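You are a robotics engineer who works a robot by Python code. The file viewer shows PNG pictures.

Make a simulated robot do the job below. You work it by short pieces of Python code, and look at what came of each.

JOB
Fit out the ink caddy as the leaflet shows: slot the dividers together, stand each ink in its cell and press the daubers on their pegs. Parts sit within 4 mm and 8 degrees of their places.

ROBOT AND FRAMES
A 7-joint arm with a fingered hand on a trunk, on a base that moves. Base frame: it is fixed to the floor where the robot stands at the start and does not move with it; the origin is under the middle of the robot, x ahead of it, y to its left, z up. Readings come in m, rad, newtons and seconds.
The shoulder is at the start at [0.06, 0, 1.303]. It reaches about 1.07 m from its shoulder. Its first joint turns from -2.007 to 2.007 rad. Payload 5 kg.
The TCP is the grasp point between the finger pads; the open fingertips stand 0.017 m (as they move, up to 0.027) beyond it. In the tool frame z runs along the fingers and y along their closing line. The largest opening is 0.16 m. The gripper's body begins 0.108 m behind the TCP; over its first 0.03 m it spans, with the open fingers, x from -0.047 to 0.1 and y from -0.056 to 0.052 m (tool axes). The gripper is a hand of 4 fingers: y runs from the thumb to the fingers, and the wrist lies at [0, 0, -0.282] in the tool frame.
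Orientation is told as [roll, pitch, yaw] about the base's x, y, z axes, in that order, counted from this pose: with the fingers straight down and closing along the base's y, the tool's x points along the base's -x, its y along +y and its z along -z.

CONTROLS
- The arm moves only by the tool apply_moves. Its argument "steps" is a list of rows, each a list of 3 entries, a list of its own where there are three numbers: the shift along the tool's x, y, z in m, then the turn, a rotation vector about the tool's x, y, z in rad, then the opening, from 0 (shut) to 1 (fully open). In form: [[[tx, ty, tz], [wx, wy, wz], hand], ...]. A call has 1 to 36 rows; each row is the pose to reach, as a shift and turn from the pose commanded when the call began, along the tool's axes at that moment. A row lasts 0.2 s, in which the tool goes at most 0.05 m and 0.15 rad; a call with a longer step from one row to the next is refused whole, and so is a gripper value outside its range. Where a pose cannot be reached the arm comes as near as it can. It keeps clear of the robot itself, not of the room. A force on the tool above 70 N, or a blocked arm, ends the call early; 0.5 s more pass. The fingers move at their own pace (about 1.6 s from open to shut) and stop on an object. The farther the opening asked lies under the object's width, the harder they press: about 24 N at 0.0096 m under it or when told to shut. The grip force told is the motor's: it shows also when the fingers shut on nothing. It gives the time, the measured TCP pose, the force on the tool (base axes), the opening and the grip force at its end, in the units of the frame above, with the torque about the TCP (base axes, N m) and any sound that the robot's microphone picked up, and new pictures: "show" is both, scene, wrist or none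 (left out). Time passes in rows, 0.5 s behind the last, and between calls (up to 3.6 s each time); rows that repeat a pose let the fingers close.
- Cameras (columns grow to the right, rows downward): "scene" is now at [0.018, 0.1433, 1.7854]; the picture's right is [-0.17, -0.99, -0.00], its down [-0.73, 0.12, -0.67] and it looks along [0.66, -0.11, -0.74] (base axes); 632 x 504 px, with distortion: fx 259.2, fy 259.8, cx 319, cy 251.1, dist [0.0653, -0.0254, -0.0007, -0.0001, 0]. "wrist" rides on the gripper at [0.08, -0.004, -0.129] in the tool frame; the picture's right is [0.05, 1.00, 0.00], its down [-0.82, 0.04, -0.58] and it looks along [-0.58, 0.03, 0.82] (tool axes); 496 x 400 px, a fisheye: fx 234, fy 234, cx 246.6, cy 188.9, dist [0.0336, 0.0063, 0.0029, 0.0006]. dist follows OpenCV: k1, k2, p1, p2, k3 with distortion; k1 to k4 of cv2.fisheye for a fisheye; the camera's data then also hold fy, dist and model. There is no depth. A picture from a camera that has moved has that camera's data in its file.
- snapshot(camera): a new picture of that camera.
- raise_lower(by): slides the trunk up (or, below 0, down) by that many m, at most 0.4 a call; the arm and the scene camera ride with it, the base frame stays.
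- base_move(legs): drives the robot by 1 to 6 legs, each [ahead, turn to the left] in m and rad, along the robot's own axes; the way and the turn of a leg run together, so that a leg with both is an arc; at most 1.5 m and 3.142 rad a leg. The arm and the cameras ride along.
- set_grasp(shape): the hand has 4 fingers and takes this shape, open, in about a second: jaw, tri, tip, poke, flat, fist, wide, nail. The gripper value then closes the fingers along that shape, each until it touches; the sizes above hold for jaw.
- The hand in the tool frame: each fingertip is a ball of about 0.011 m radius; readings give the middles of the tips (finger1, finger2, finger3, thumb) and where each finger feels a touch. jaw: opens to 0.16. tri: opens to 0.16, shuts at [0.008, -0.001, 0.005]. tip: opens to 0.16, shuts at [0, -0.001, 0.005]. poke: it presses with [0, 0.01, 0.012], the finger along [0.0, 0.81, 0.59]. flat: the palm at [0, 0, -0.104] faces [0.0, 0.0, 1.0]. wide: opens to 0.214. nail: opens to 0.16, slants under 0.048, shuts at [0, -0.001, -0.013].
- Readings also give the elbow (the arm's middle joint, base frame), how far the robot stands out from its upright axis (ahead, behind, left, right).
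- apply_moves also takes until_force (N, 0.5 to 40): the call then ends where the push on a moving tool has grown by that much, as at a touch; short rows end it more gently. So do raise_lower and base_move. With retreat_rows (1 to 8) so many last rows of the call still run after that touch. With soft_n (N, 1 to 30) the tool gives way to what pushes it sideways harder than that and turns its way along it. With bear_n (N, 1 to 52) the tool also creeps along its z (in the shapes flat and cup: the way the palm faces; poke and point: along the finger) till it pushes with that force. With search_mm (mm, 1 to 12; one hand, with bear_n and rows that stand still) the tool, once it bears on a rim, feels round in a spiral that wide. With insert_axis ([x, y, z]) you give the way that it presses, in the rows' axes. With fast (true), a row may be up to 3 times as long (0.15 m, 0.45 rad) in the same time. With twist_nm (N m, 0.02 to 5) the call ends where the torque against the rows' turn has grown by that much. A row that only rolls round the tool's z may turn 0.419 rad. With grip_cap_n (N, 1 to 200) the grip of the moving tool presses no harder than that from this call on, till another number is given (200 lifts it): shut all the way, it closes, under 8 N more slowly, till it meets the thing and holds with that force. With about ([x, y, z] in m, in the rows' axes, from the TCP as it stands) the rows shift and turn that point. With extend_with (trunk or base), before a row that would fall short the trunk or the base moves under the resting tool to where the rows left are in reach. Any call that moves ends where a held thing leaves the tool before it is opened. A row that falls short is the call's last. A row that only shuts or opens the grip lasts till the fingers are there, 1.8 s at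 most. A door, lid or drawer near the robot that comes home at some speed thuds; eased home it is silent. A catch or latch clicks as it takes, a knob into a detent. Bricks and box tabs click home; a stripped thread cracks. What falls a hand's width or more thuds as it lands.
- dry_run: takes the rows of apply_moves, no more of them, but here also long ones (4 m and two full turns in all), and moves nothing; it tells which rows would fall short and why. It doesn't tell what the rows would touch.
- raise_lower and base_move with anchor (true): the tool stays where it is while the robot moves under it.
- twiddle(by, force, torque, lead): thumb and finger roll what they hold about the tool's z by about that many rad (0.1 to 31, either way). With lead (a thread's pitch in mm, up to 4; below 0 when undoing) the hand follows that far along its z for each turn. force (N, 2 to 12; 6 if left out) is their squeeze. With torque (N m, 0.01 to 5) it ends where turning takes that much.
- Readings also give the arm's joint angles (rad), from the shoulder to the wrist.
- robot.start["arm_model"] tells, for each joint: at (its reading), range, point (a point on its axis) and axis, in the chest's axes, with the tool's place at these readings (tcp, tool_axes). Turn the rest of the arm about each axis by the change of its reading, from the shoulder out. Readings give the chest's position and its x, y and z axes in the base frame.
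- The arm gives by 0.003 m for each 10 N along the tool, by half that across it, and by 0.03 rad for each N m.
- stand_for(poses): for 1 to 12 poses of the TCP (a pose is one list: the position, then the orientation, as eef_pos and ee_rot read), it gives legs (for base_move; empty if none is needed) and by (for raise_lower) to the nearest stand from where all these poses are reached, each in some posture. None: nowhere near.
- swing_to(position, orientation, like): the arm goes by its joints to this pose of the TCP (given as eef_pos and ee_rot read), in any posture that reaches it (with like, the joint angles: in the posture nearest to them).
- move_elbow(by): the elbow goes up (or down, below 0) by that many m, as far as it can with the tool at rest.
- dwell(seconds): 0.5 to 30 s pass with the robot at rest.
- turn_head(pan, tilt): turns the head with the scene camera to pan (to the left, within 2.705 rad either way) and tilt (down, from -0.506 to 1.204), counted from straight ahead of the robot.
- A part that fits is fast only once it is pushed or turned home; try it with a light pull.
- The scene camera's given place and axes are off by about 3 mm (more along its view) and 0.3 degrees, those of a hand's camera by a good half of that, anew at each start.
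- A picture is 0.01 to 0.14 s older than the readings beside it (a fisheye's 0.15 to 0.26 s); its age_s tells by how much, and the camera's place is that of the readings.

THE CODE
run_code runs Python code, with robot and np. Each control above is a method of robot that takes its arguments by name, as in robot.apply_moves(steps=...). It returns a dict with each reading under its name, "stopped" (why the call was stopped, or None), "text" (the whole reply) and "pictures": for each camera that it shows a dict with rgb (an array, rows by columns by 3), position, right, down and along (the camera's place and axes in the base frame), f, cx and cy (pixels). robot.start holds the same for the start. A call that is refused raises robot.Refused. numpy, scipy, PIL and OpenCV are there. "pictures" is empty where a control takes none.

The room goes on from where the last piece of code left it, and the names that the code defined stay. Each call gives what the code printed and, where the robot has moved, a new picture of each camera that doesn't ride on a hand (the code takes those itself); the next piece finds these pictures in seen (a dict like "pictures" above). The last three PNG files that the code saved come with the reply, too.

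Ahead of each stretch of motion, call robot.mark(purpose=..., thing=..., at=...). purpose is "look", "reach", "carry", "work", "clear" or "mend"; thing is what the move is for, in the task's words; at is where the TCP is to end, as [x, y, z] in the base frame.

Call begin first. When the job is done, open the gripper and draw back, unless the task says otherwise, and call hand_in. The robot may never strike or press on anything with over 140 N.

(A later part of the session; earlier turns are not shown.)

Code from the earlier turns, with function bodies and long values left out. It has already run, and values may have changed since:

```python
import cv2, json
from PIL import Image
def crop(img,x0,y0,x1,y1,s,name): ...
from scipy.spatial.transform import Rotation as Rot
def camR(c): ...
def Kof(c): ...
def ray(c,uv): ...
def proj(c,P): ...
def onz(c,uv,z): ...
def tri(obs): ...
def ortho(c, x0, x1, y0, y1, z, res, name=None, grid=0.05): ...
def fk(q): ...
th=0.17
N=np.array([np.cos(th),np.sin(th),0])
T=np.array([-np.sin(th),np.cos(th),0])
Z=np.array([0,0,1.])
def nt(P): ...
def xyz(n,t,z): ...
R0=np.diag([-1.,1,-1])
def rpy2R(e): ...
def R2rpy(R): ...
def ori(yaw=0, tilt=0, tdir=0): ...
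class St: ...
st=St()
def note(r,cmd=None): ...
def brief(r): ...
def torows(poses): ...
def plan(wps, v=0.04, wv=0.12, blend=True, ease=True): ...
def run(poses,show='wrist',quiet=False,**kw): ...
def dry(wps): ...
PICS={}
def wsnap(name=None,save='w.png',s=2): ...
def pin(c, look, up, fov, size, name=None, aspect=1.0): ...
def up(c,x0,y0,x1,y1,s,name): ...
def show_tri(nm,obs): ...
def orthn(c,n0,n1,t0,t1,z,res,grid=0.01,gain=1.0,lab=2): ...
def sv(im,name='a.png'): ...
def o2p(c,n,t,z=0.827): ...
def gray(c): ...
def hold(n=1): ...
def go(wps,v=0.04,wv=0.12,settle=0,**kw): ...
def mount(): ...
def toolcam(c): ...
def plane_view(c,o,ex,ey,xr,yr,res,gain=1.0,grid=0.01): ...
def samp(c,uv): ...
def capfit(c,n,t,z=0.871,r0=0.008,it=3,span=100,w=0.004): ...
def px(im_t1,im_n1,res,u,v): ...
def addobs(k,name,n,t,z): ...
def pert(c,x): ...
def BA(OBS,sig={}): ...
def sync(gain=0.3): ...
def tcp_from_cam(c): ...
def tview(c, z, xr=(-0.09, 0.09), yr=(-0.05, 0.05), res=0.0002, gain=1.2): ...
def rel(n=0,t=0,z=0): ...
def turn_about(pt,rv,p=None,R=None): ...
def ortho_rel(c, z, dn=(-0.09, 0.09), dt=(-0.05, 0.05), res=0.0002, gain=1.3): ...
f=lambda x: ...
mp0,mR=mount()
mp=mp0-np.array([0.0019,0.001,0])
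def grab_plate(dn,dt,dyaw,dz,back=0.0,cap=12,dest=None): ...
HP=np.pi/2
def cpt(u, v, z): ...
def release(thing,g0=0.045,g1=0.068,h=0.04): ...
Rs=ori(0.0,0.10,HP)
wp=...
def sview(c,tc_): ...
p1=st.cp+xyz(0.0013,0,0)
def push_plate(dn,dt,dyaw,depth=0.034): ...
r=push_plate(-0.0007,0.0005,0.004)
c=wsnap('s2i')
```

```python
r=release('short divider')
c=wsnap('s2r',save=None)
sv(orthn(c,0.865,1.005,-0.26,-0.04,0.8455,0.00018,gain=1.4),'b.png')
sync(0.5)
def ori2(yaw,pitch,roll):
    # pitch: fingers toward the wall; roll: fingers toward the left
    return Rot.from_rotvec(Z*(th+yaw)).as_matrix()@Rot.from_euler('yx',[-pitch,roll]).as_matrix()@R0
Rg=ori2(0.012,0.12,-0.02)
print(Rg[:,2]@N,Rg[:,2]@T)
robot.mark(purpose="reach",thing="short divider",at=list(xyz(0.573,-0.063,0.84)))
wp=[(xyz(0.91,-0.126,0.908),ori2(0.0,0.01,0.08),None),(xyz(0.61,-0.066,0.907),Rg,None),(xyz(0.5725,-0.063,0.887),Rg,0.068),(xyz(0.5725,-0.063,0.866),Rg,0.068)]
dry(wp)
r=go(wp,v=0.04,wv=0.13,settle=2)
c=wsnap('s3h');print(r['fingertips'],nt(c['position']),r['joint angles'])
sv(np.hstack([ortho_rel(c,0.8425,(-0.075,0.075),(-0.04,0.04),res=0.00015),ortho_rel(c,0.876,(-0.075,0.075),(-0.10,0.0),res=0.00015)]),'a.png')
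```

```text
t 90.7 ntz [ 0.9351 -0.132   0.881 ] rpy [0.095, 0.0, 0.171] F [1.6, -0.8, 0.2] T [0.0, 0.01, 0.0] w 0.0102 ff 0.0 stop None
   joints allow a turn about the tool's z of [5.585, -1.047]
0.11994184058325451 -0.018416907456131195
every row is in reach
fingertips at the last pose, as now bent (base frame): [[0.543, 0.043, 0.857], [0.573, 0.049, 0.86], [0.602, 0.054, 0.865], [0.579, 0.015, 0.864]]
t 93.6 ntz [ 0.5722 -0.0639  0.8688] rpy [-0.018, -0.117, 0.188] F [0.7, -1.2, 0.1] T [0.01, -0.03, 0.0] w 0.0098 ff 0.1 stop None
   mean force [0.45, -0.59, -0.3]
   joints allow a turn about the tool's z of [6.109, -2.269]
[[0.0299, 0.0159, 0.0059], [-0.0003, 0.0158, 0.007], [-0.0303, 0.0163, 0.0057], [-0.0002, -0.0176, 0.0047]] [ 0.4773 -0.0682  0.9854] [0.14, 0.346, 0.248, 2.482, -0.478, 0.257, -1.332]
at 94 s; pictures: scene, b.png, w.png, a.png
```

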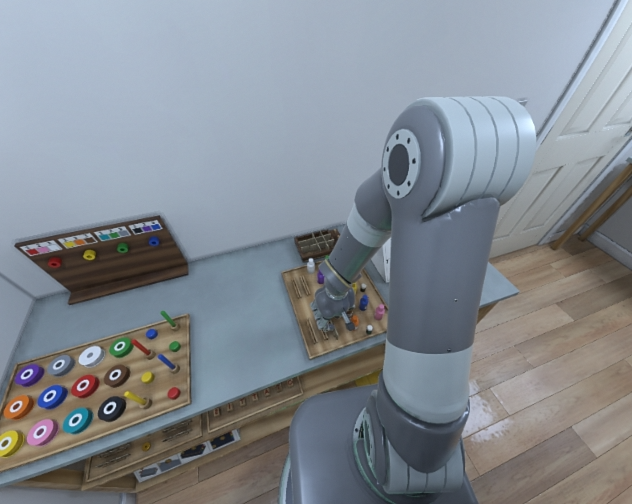

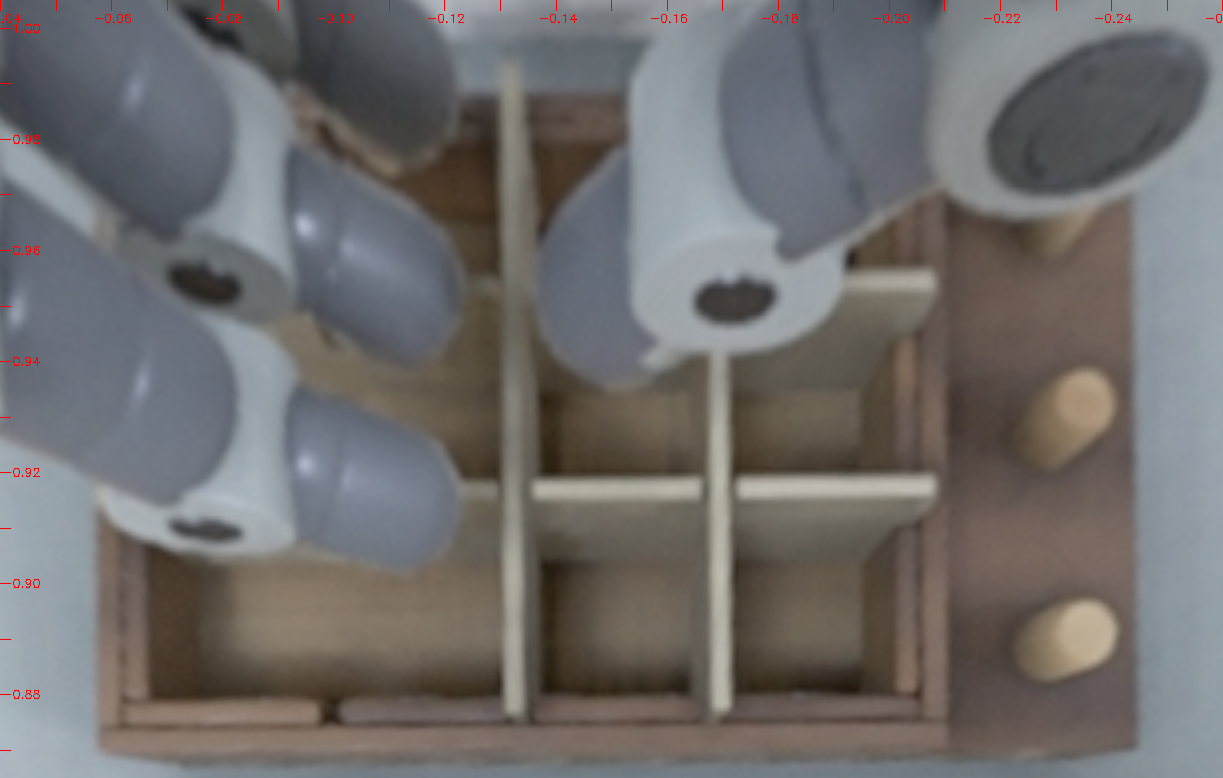

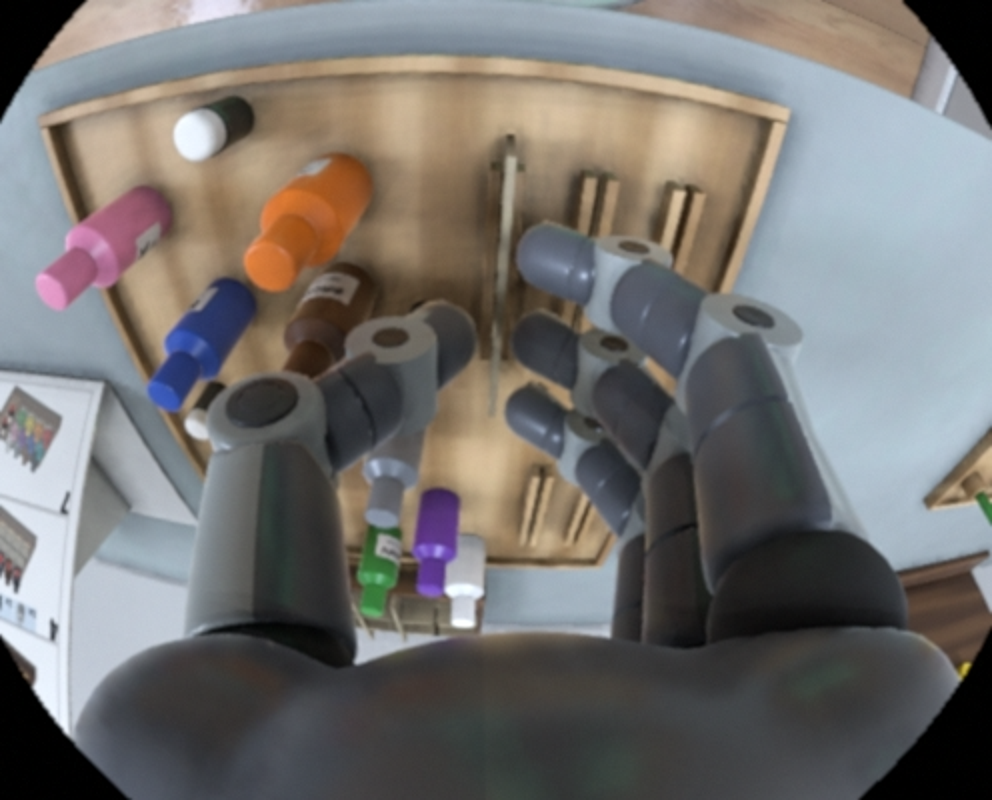

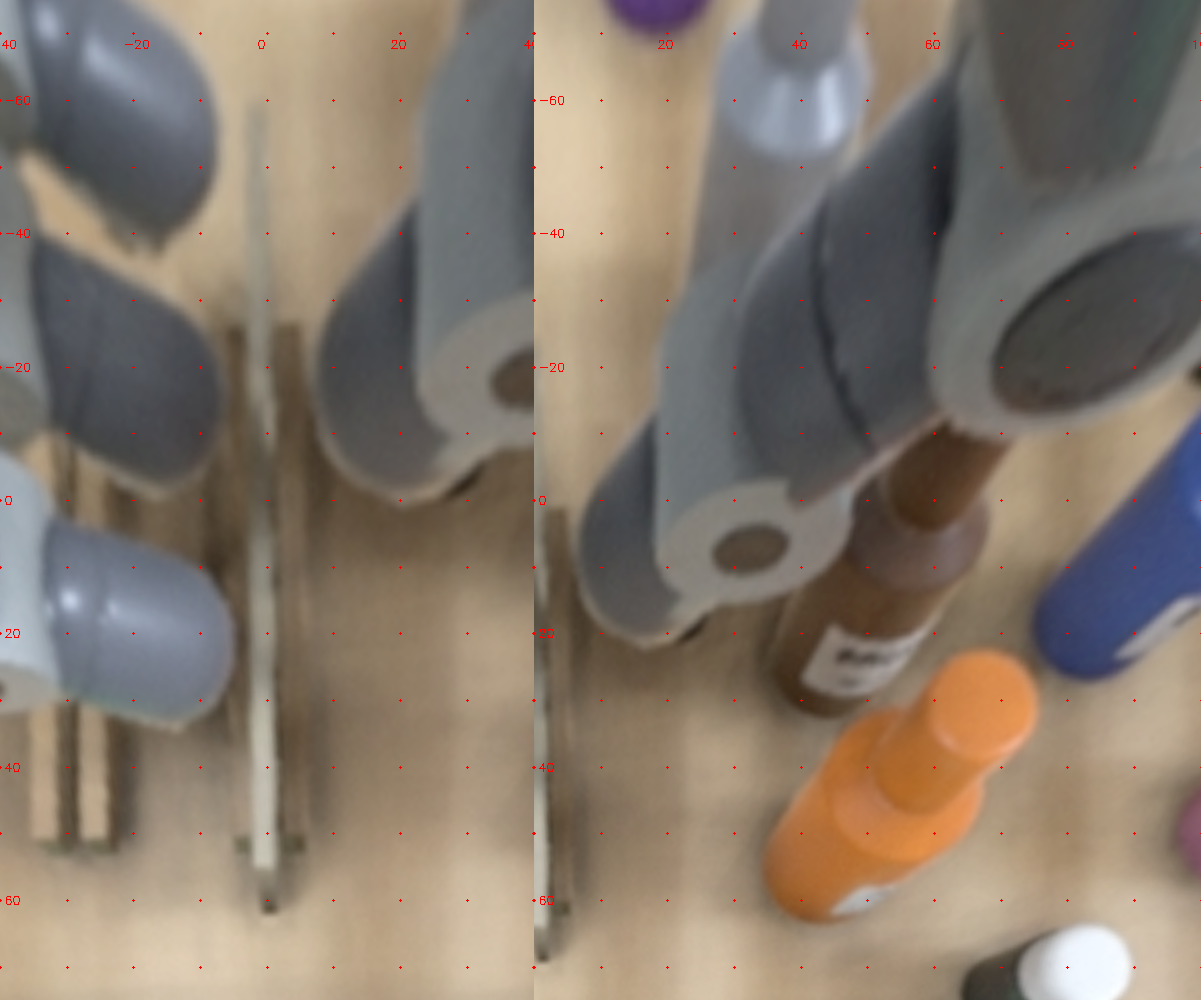

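```python
r=grab_plate(0.0012,0.0012,-0.002,-0.0273,back=-0.0003,dest=cpt(0.0363,0,0.843))
c=wsnap('s3l');print(r['fingertips'])
sv(np.hstack([ortho_rel(c,st.p[2]+0.002,(-0.07,0.07),(-0.015,0.015),res=0.00013),ortho_rel(c,st.p[2]-0.0325,(-0.07,0.07),(-0.015,0.015),res=0.00013)]),'a.png')
```

```text
t 95.3 ntz [ 0.5726 -0.0656  0.8394] rpy [-0.018, -0.117, 0.188] F [-0.2, 0.5, 0.4] T [0.0, 0.02, -0.01] w 0.0098 ff 0.0 stop None
   joints allow a turn about the tool's z of [6.109, -2.443]
t 97.0 ntz [ 0.5727 -0.0651  0.8394] rpy [-0.018, -0.117, 0.188] F [0.3, 0.2, 0.7] T [0.03, 0.02, -0.01] w 0.0045 ff 11.8 stop None
   mean force [-0.3, 0.56, 0.43]
   touch [[0.0304, 0.0028, 0.0063], [-0.0003, 0.0037, 0.0071], [-0.03, 0.0031, 0.0055], [0.0002, -0.0002, 0.0015]]
   joints allow a turn about the tool's z of [6.109, -2.443]
t 98.1 ntz [ 0.5738 -0.0644  0.8699] rpy [-0.018, -0.117, 0.188] F [-0.1, -0.4, -0.6] T [-0.01, 0.01, 0.0] w 0.0041 ff 12.1 stop None
   touch [[0.0291, 0.002, 0.0051], [-0.0003, 0.0019, 0.0047], [-0.03, 0.0033, 0.0053], [-0.0006, 0.0003, 0.003]]
   joints allow a turn about the tool's z of [6.109, -2.269]
[[0.0291, 0.0115, 0.0048], [0.0002, 0.0109, 0.0059], [-0.0303, 0.0112, 0.0059], [0.0001, -0.0113, 0.0024]]
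at 98 s; pictures: scene, w.png, a.png
```

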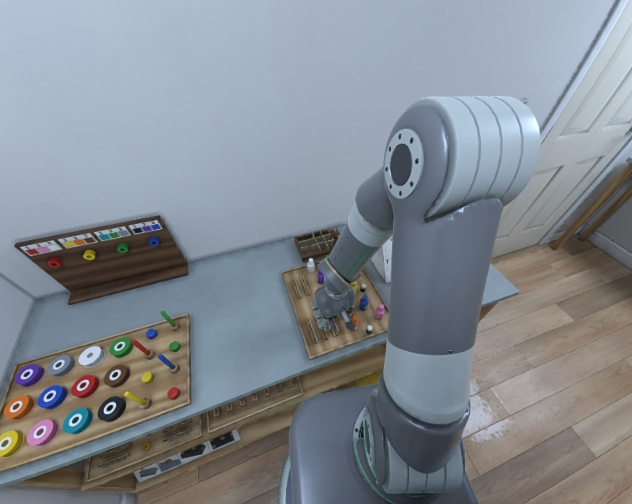

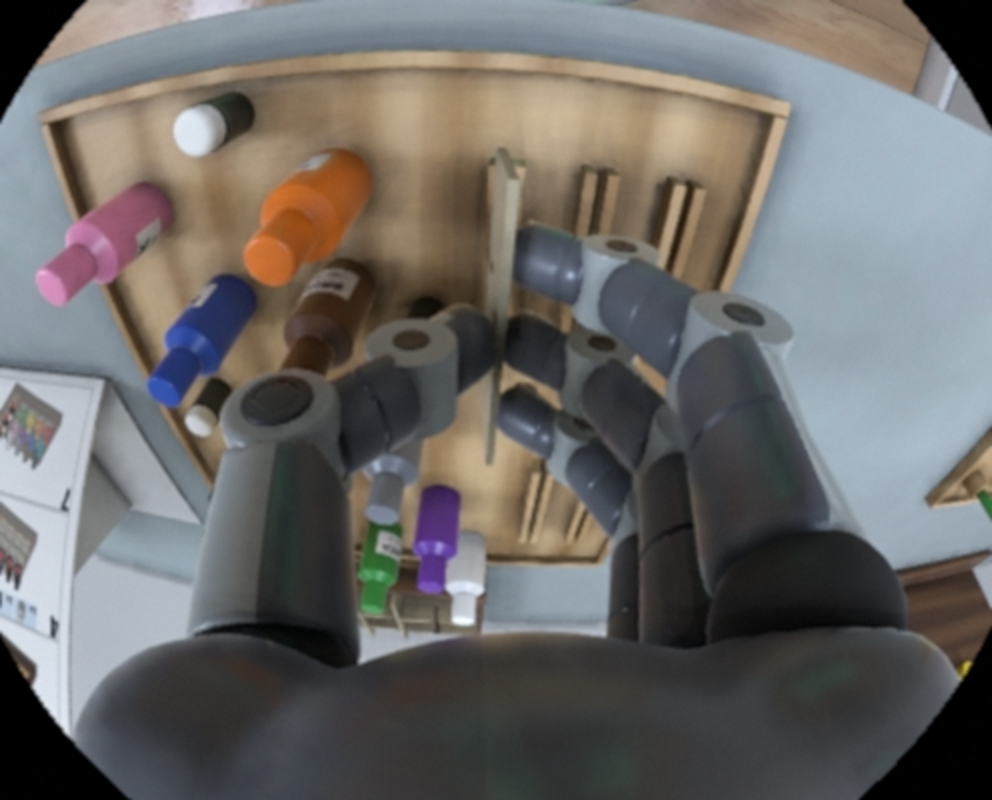

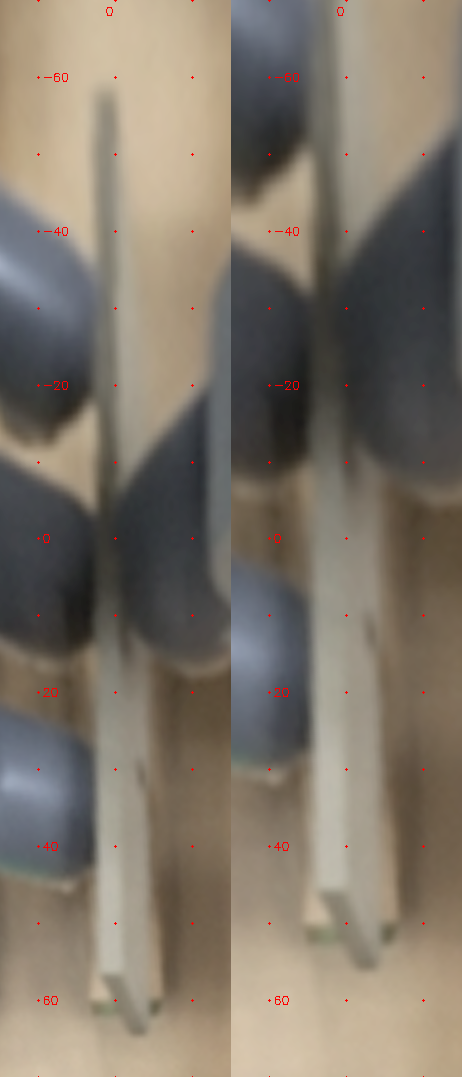

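```python
sync(0.4)
Rs=Rot.from_rotvec(N*0.11).as_matrix()@Rot.from_rotvec(Z*-0.002).as_matrix()@st.cR
off=xyz(-0.0005,-0.0008,0)
wp=[(xyz(0.583,-0.062,0.908),None,None),(xyz(0.63,-0.06,0.925),None,None),(cpt(0.038,-0.03,0.92),Rs,None),(cpt(0.0363,0,0.903)+off,Rs,None),(cpt(0.0363,0,0.882)+off,Rs,None)]
r=go(wp,v=0.036,wv=0.125,settle=2)
c=wsnap('s3c');print(r['joint angles'],nt(c['position']))
sview(c,-0.094)
```

```text
t 101.2 ntz [ 0.9342 -0.0975  0.8833] rpy [0.09, -0.116, 0.174] F [-1.1, -0.4, -0.5] T [0.0, 0.0, -0.01] w 0.0041 ff 12.1 stop None
   mean force [0.16, -0.3, -0.57]
   touch [[0.0303, 0.0019, 0.0055], [-0.0003, 0.0026, 0.0053], [-0.0304, 0.0032, 0.0046], [-0.0004, 0.0001, 0.003]]
   joints allow a turn about the tool's z of [5.76, -1.222]
[0.155, 1.012, 0.368, 1.155, -0.548, 1.073, -1.857] [ 0.8406 -0.113   0.9993]
at 101 s; pictures: scene, w.png, a.png
```

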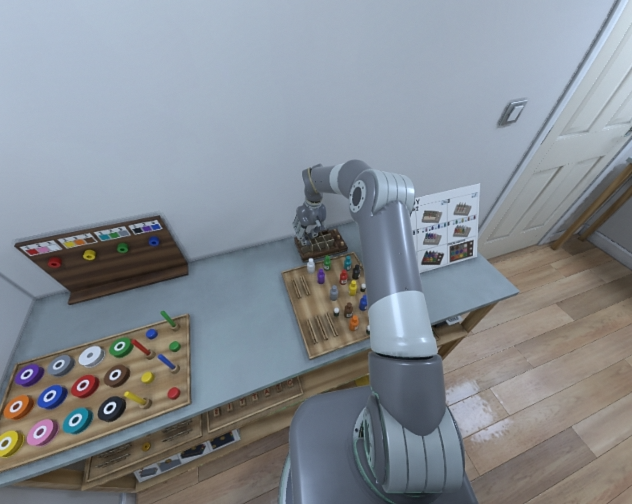

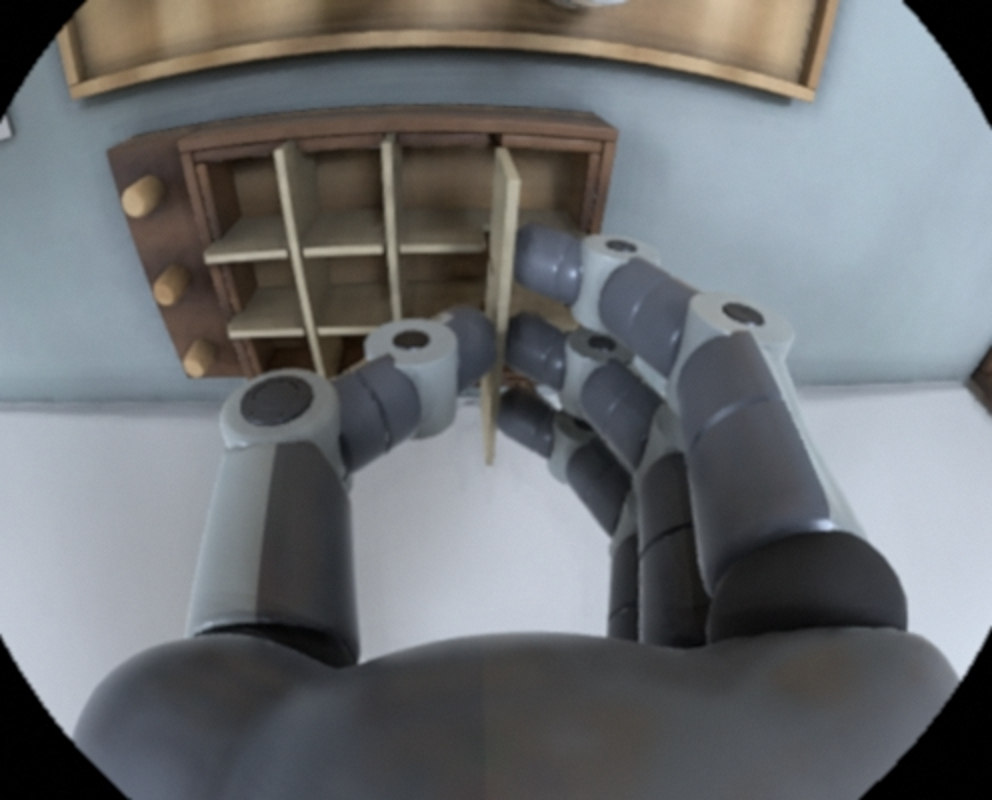

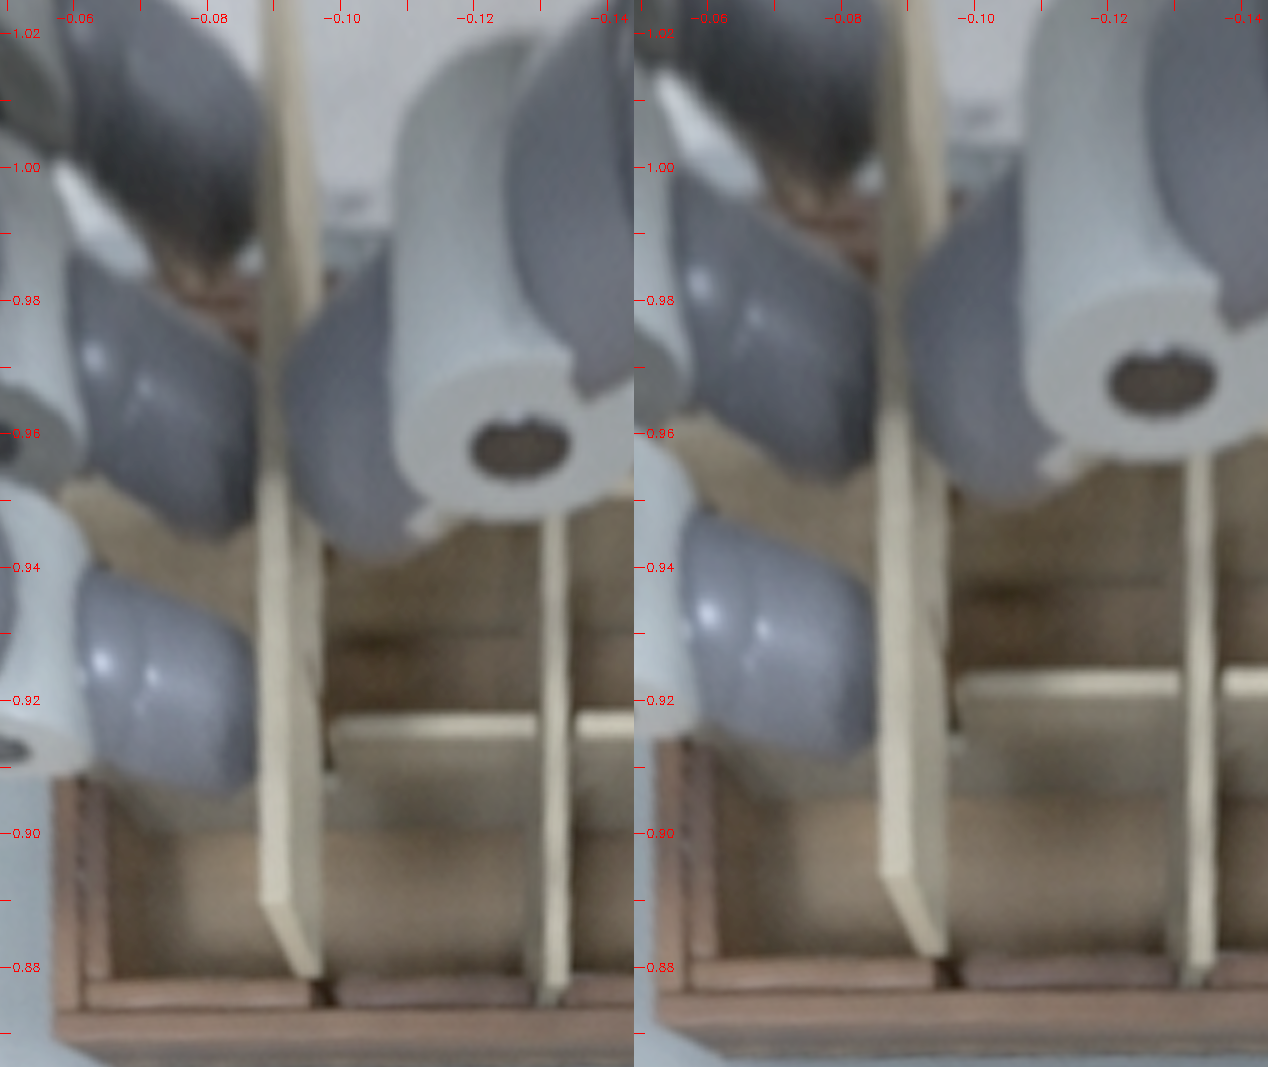

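```python
p1=st.cp+xyz(-0.0005,-0.0002,0)
r=go([(p1-Z*0.002,None,None),(p1-Z*0.0125,None,None)],v=0.005,settle=2,until_force=2.5)
c=wsnap('s3c2',save=None);print(nt(c['position']))
sview(c,-0.094)
```

```text
t 102.6 ntz [ 0.9349 -0.0968  0.8698] rpy [0.09, -0.116, 0.174] F [-0.6, -1.7, 0.2] T [0.03, 0.0, -0.03] w 0.0037 ff 12.5 stop None
   mean force [-0.22, -0.2, -0.13]
   touch [[0.0302, 0.0027, 0.0052], [-0.0004, 0.0021, 0.0051], [-0.0304, 0.0031, 0.0048], [-0.0006, -0.0007, 0.0029]]
   joints allow a turn about the tool's z of [5.76, -1.222]
[ 0.84   -0.1118  0.9875]
at 103 s; pictures: scene, a.png
```

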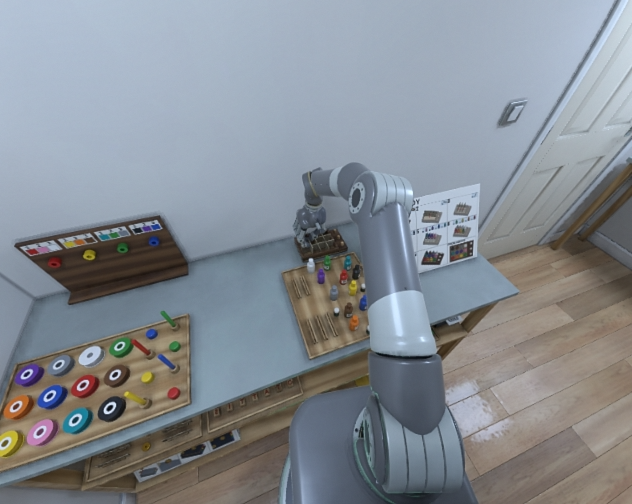

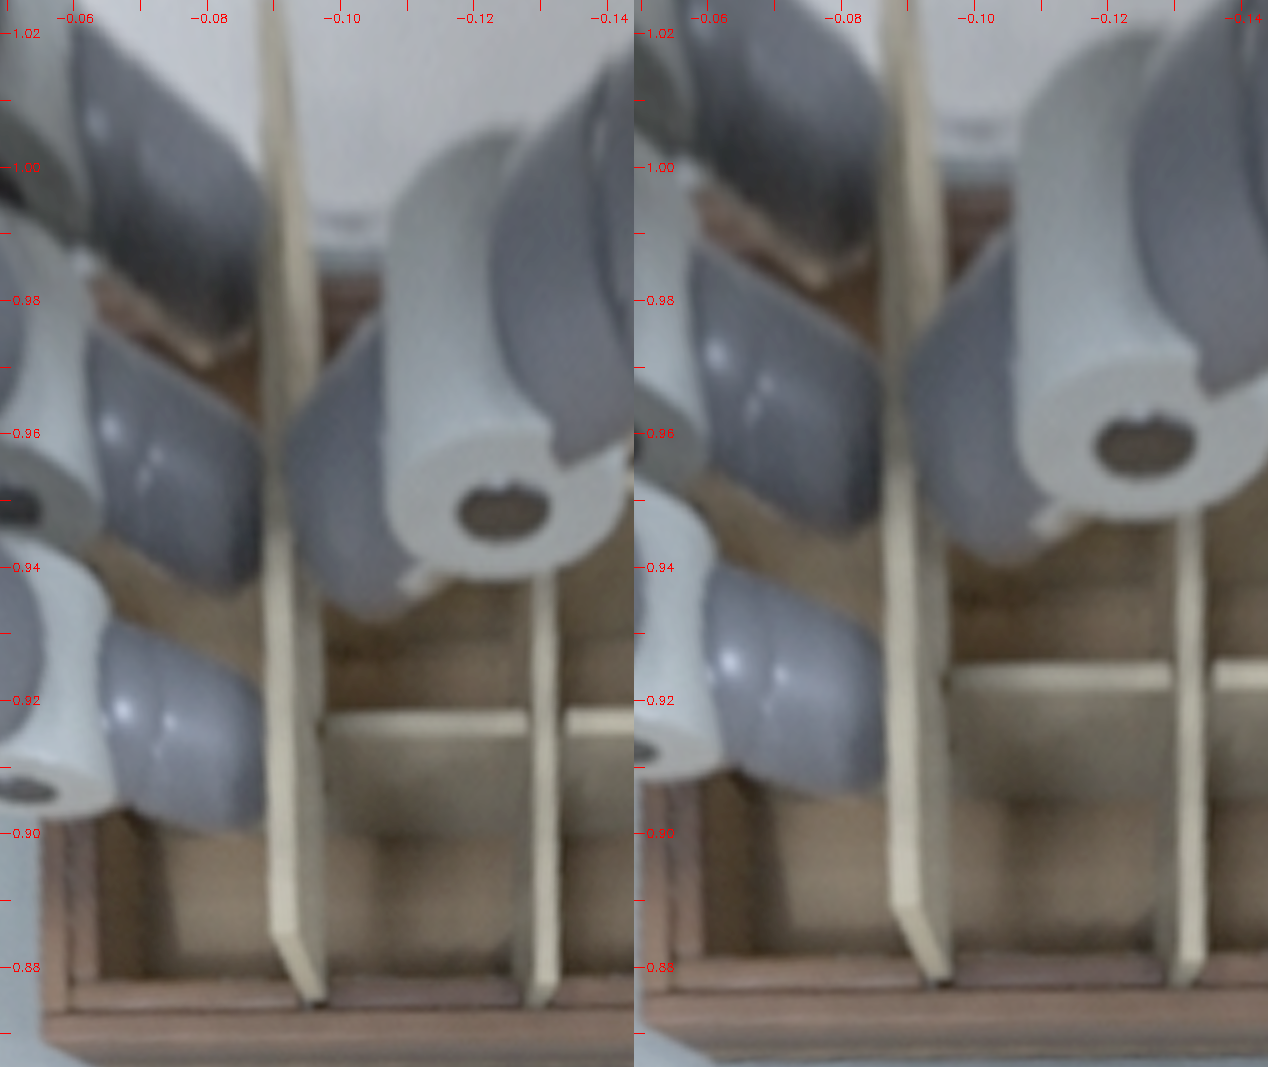

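```python
r=push_plate(0.0,0.0006,0.0,depth=0.035)
c=wsnap('s3i');print(nt(c['position']))
sv(orthn(c,0.865,1.025,-0.22,-0.045,0.8455,0.00016,gain=1.4),'a.png')
```

```text
t 106.3 ntz [ 0.9353 -0.0972  0.8429] rpy [0.09, -0.116, 0.174] F [-1.0, -0.9, 2.3] T [0.0, -0.01, -0.04] w 0.0034 ff 11.9 stop stopped in row 15: the force on the tool changed by as much as was asked; the commanded pose now lies on the row's line, as far along as the tool got
   touch [[0.0302, 0.0018, 0.0052], [0.0, 0.0024, 0.0053], [-0.0294, 0.004, 0.0051], [0.0001, -0.0007, 0.0036]]
   joints allow a turn about the tool's z of [5.76, -1.396]
   stopped in row 15 the force on the tool changed by as much as was asked; the commanded pose now lies on the row's line, as far along as the tool got
[ 0.8405 -0.1106  0.9604]
at 106 s; pictures: scene, w.png, a.png
```

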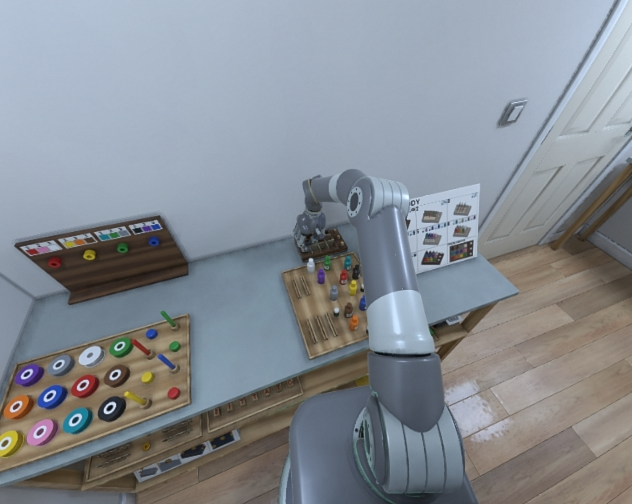

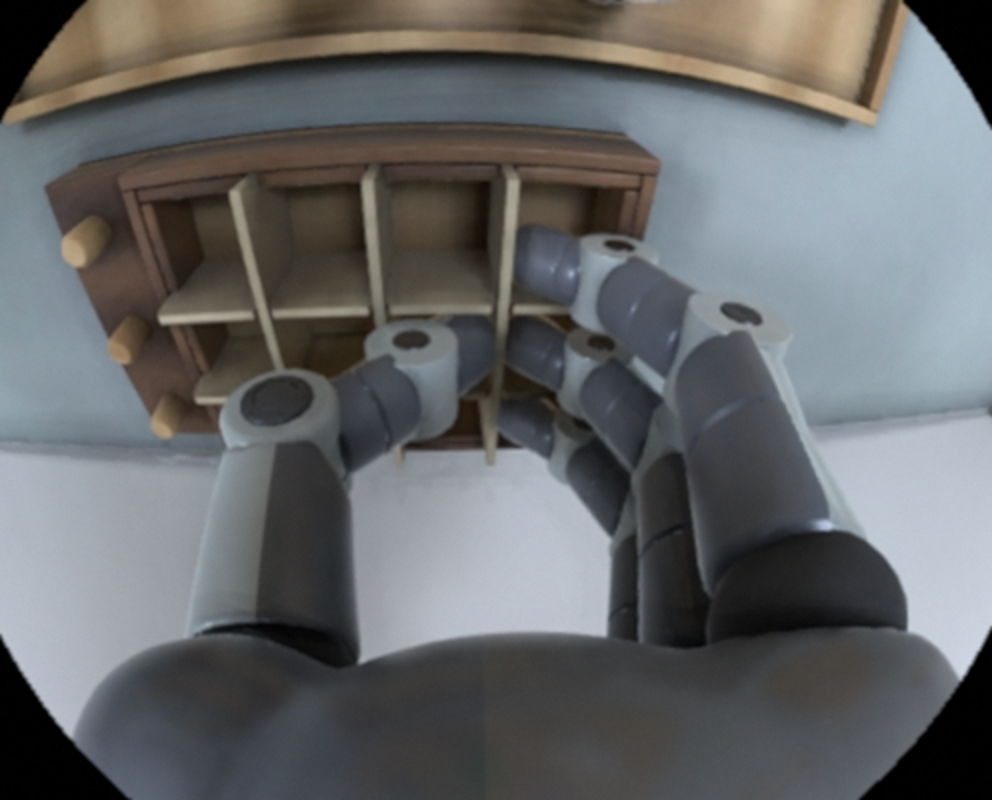

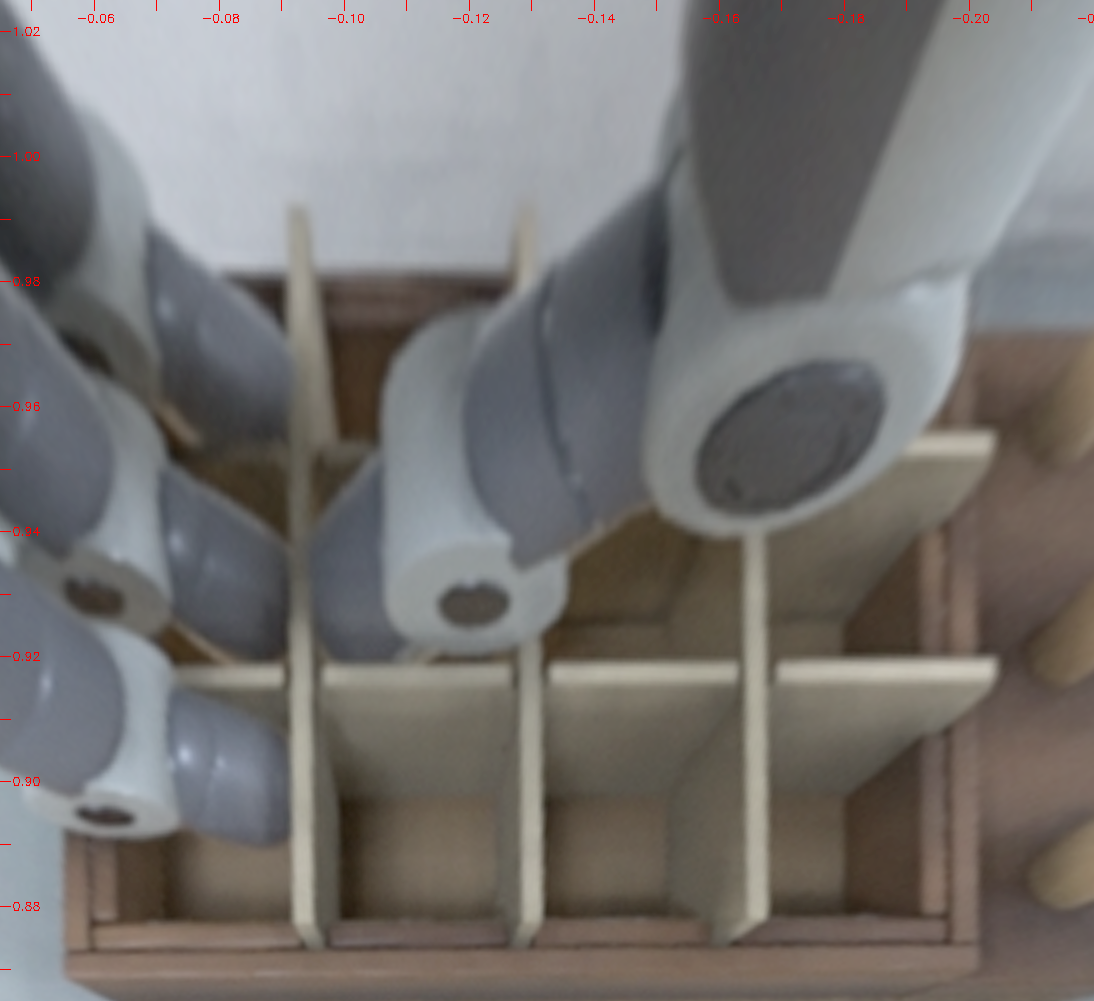

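```python
r=release('short divider')
c=wsnap('s3r',save=None)
sv(orthn(c,0.865,1.005,-0.26,-0.04,0.8455,0.00018,gain=1.4),'b.png')
sync(0.5)
robot.mark(purpose="reach",thing="white ink",at=list(xyz(0.816,-0.070,0.874)))
r=go([(xyz(0.92,-0.095,0.915),None,None),(xyz(0.85,-0.085,0.945),ori2(0.35,0.2,0.07),None)],v=0.035)
r=robot.set_grasp(shape='tip');note(r,(st.cp,st.cR));st.g=1.0;brief(r);print(r['fingertips'])
c=wsnap('tip0')
S6=robot.snapshot(camera='scene')['pictures']['scene']
up(S6,240,170,380,310,7,'a.png');
```

```text
t 107.8 ntz [ 0.9356 -0.0963  0.8836] rpy [0.09, -0.116, 0.174] F [0.0, 0.6, -0.1] T [0.0, -0.02, 0.02] w 0.0109 ff 0.0 stop None
   joints allow a turn about the tool's z of [5.76, -1.222]
t 109.6 ntz [ 0.8482 -0.0845  0.9426] rpy [0.072, -0.2, 0.502] F [0.6, 0.2, 0.7] T [0.02, 0.01, -0.03] w 0.01 ff 0.1 stop None
   joints allow a turn about the tool's z of [6.283, -1.222]
t 110.5 ntz [ 0.8482 -0.0845  0.9431] rpy [0.072, -0.2, 0.502] F [0.2, 0.1, 0.5] T [0.05, -0.02, -0.01] w 0.1584 ff 0.0 stop None
[[0.03, 0.1148, -0.0062], [0.0004, 0.0874, 0.0077], [-0.0299, 0.1178, -0.0083], [0.0003, -0.0885, 0.0063]]
at 110 s; pictures: scene, b.png, w.png, a.png
```

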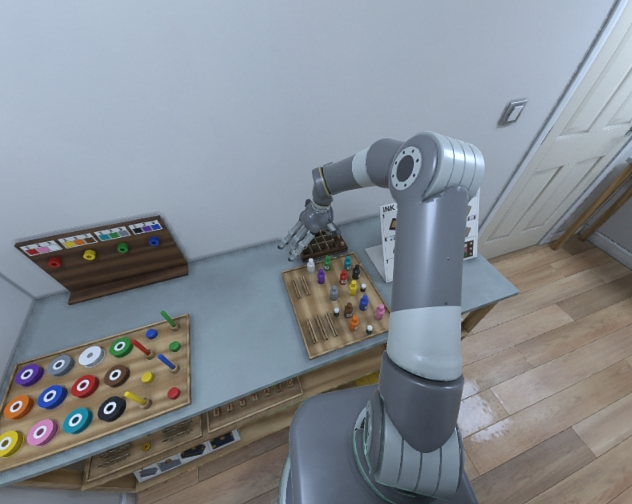

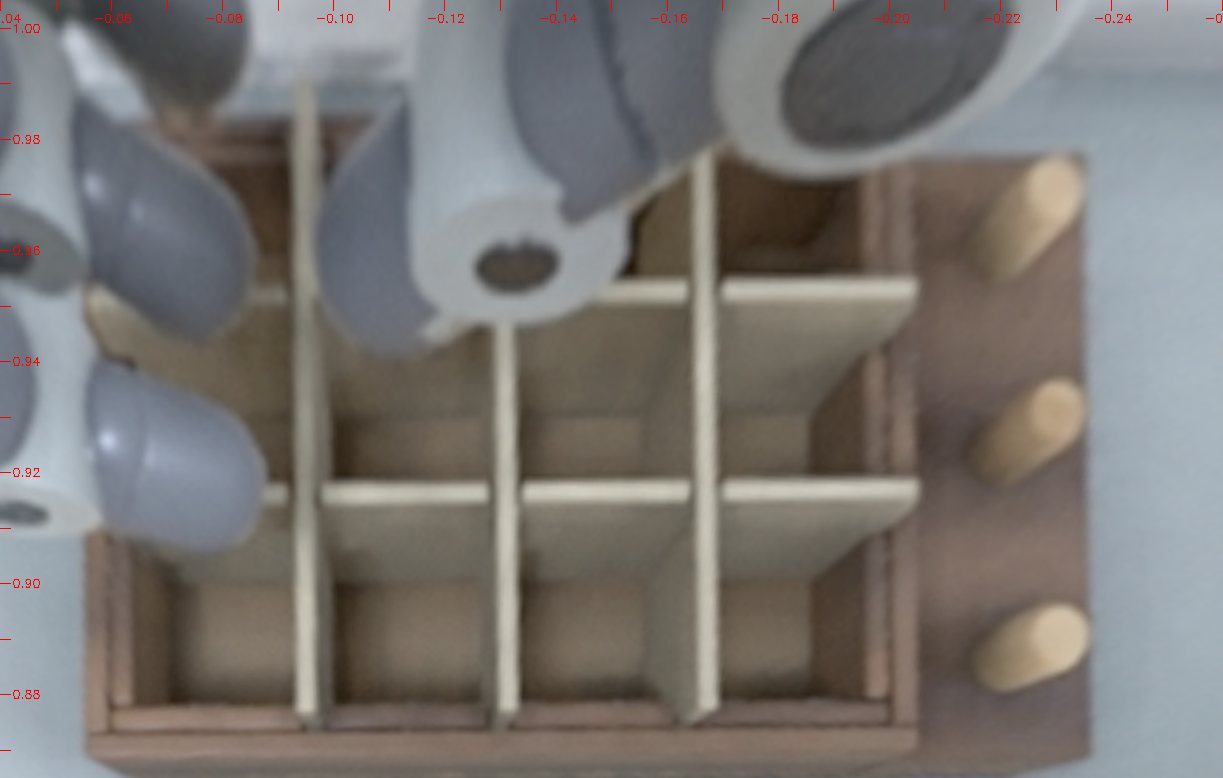

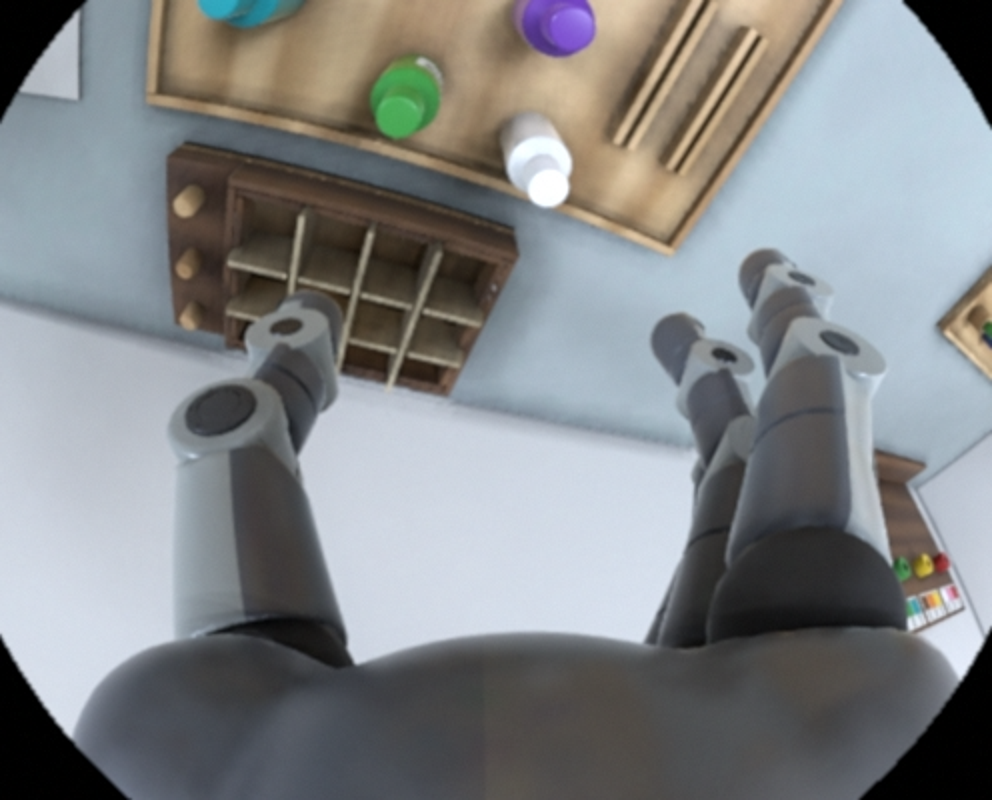

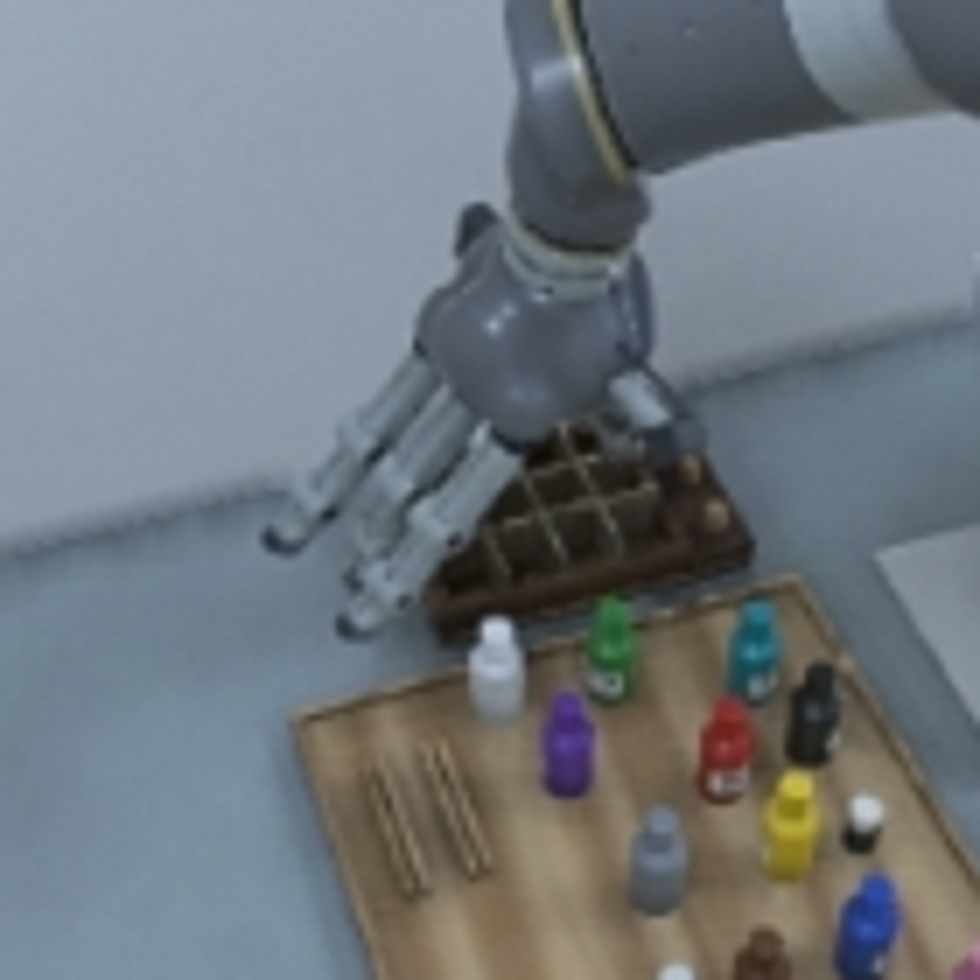

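```python
def fixcam(c):
    # camera place corrected by the mount offset found from the fingertips
    d=dict(c); R_=camR(c)@mR.T; d['position']=c['position']+R_@(mp-mp0); return d
def sil_pts(c,base,axis,prof,na=72):
    # outline points (3D) of a solid of revolution: prof = [(r,h),...]; returns per-section hull outlines in pixels
    axis=axis/np.linalg.norm(axis);e1=np.cross(axis,[0,1,0.1]);e1/=np.linalg.norm(e1);e2=np.cross(axis,e1)
    an=np.linspace(0,2*np.pi,na,endpoint=False)
    return [proj(c,base+h*axis+r_*(np.cos(an)[:,None]*e1+np.sin(an)[:,None]*e2)) for r_,h in prof]
BPROF=[(0.0138,0),(0.0138,0.044),(0.0083,0.050),(0.0083,0.068)]
def overlay(c,items,box,s=6,gain=1.2):
    x0,y0,x1,y1=[int(v) for v in box];x0=max(x0,0);y0=max(y0,0);x1=min(x1,c['rgb'].shape[1]);y1=min(y1,c['rgb'].shape[0])
    im=np.array(Image.fromarray(c['rgb'][y0:y1,x0:x1]).resize(((x1-x0)*s,(y1-y0)*s),Image.BICUBIC))
    im=np.ascontiguousarray((255*(im/255.)**(1/gain)).astype(np.uint8))
    for uv in items:
        for u,v in uv: cv2.circle(im,(int(round(((u-x0+.5)*s-.5)*4)),int(round(((v-y0+.5)*s-.5)*4))),4,(255,255,0),-1,cv2.LINE_AA,2)
    return im
c=fixcam(PICS['s3h'])
ctr,rr,e=capfit(c,0.541,-0.131,z=0.876,r0=0.0083,span=100);print(ctr,rr,e)
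it=sil_pts(c,xyz(*ctr,0.808),Z,BPROF,36)
ctr2,rr,e=capfit(c,0.548,-0.231,z=0.876,r0=0.0083,span=80);print(ctr2,rr,e)
it+=sil_pts(c,xyz(*ctr2,0.808),Z,BPROF,36)
DPROF=[(0.0085,0),(0.0085,0.02),(0.009,0.026),(0.007,0.03)]
it+=sil_pts(c,xyz(0.512,-0.181,0.808),Z,DPROF,24)
sv(overlay(c,it,(10,35,200,165),7),'a.png')
for nm,k,uvs,x in (('thumb shut','d1g1',[(410,337),(279,400)],0.0135),('f1 shut','d1g1',[(613,245),(733,313)],0.041),('thumb open','tray2c',[(211,336),(198,416)],0.0135),('f1 open','tray2c',[(803,279),(847,346)],0.041)):
    tc=toolcam(PICS[k])
    for uv in uvs:
        d=ray(tc,[(uv[0]/2-.25,uv[1]/2-.25)])[0];print(nm,mp+d*(x-mp[0])/d[0])
```

```text
[ 0.5415 -0.1316] 0.008080142262563317 0.00014562573116311977
[ 0.55   -0.2316] 0.008076723689647337 0.00015539147951192705
thumb shut [ 0.0135 -0.0244 -0.0177]
thumb shut [ 0.0135 -0.0513 -0.0481]
f1 shut [ 0.041   0.0289 -0.0112]
f1 shut [ 0.041   0.0474 -0.0474]
thumb open [ 0.0135 -0.0857 -0.02  ]
thumb open [ 0.0135 -0.0698 -0.0558]
f1 open [ 0.041   0.0852 -0.0195]
f1 open [ 0.041   0.0725 -0.0574]
at 110 s; pictures: a.png
```

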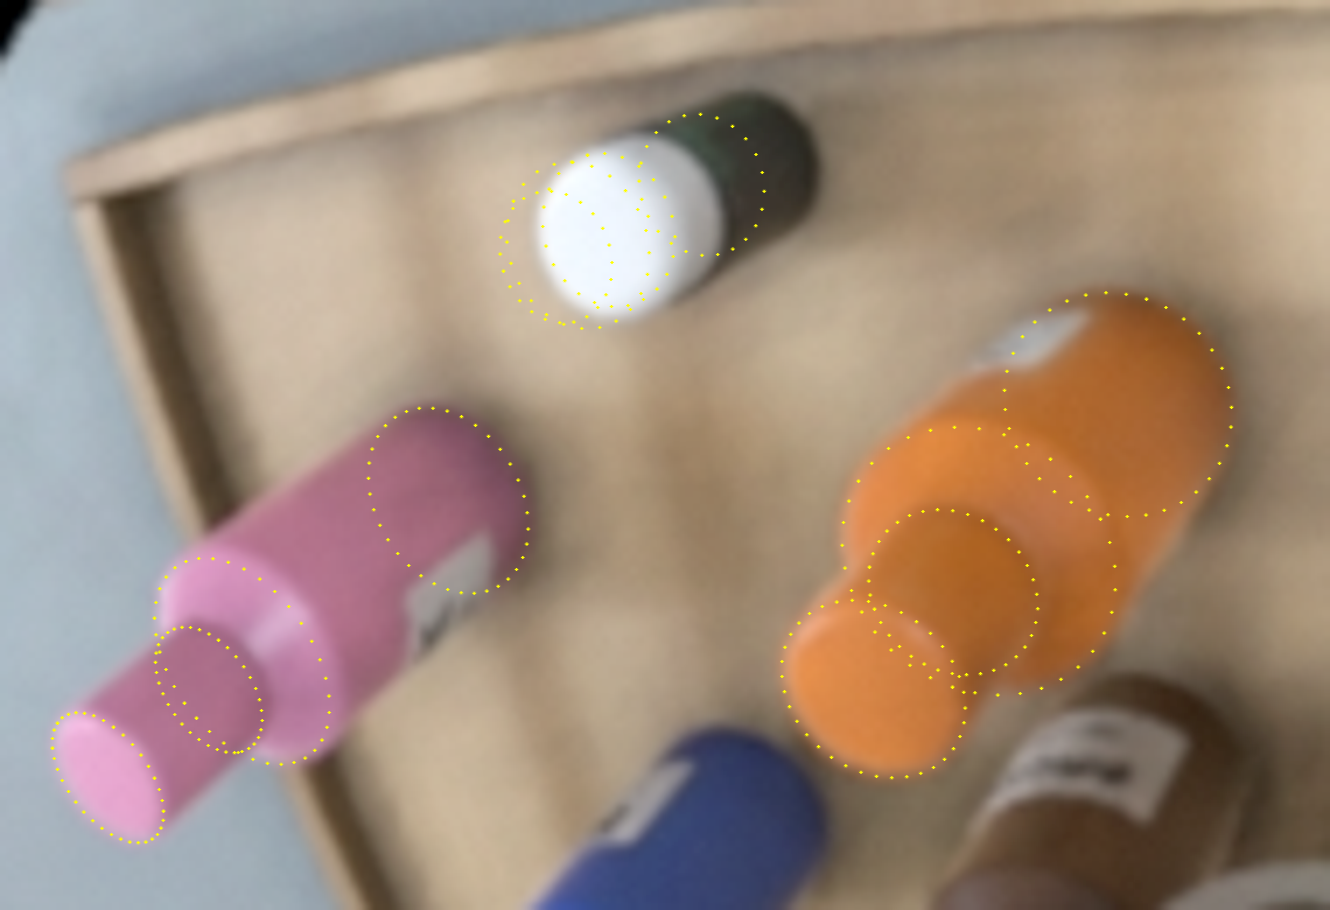

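```python
from matplotlib.path import Path as MPath
```

```text
Traceback (most recent call last):
  File "code66", line 2, in <module>
    from matplotlib.path import Path as MPath
ModuleNotFoundError: No module named 'matplotlib'
at 110 s; pictures: none, as the robot has not moved
```

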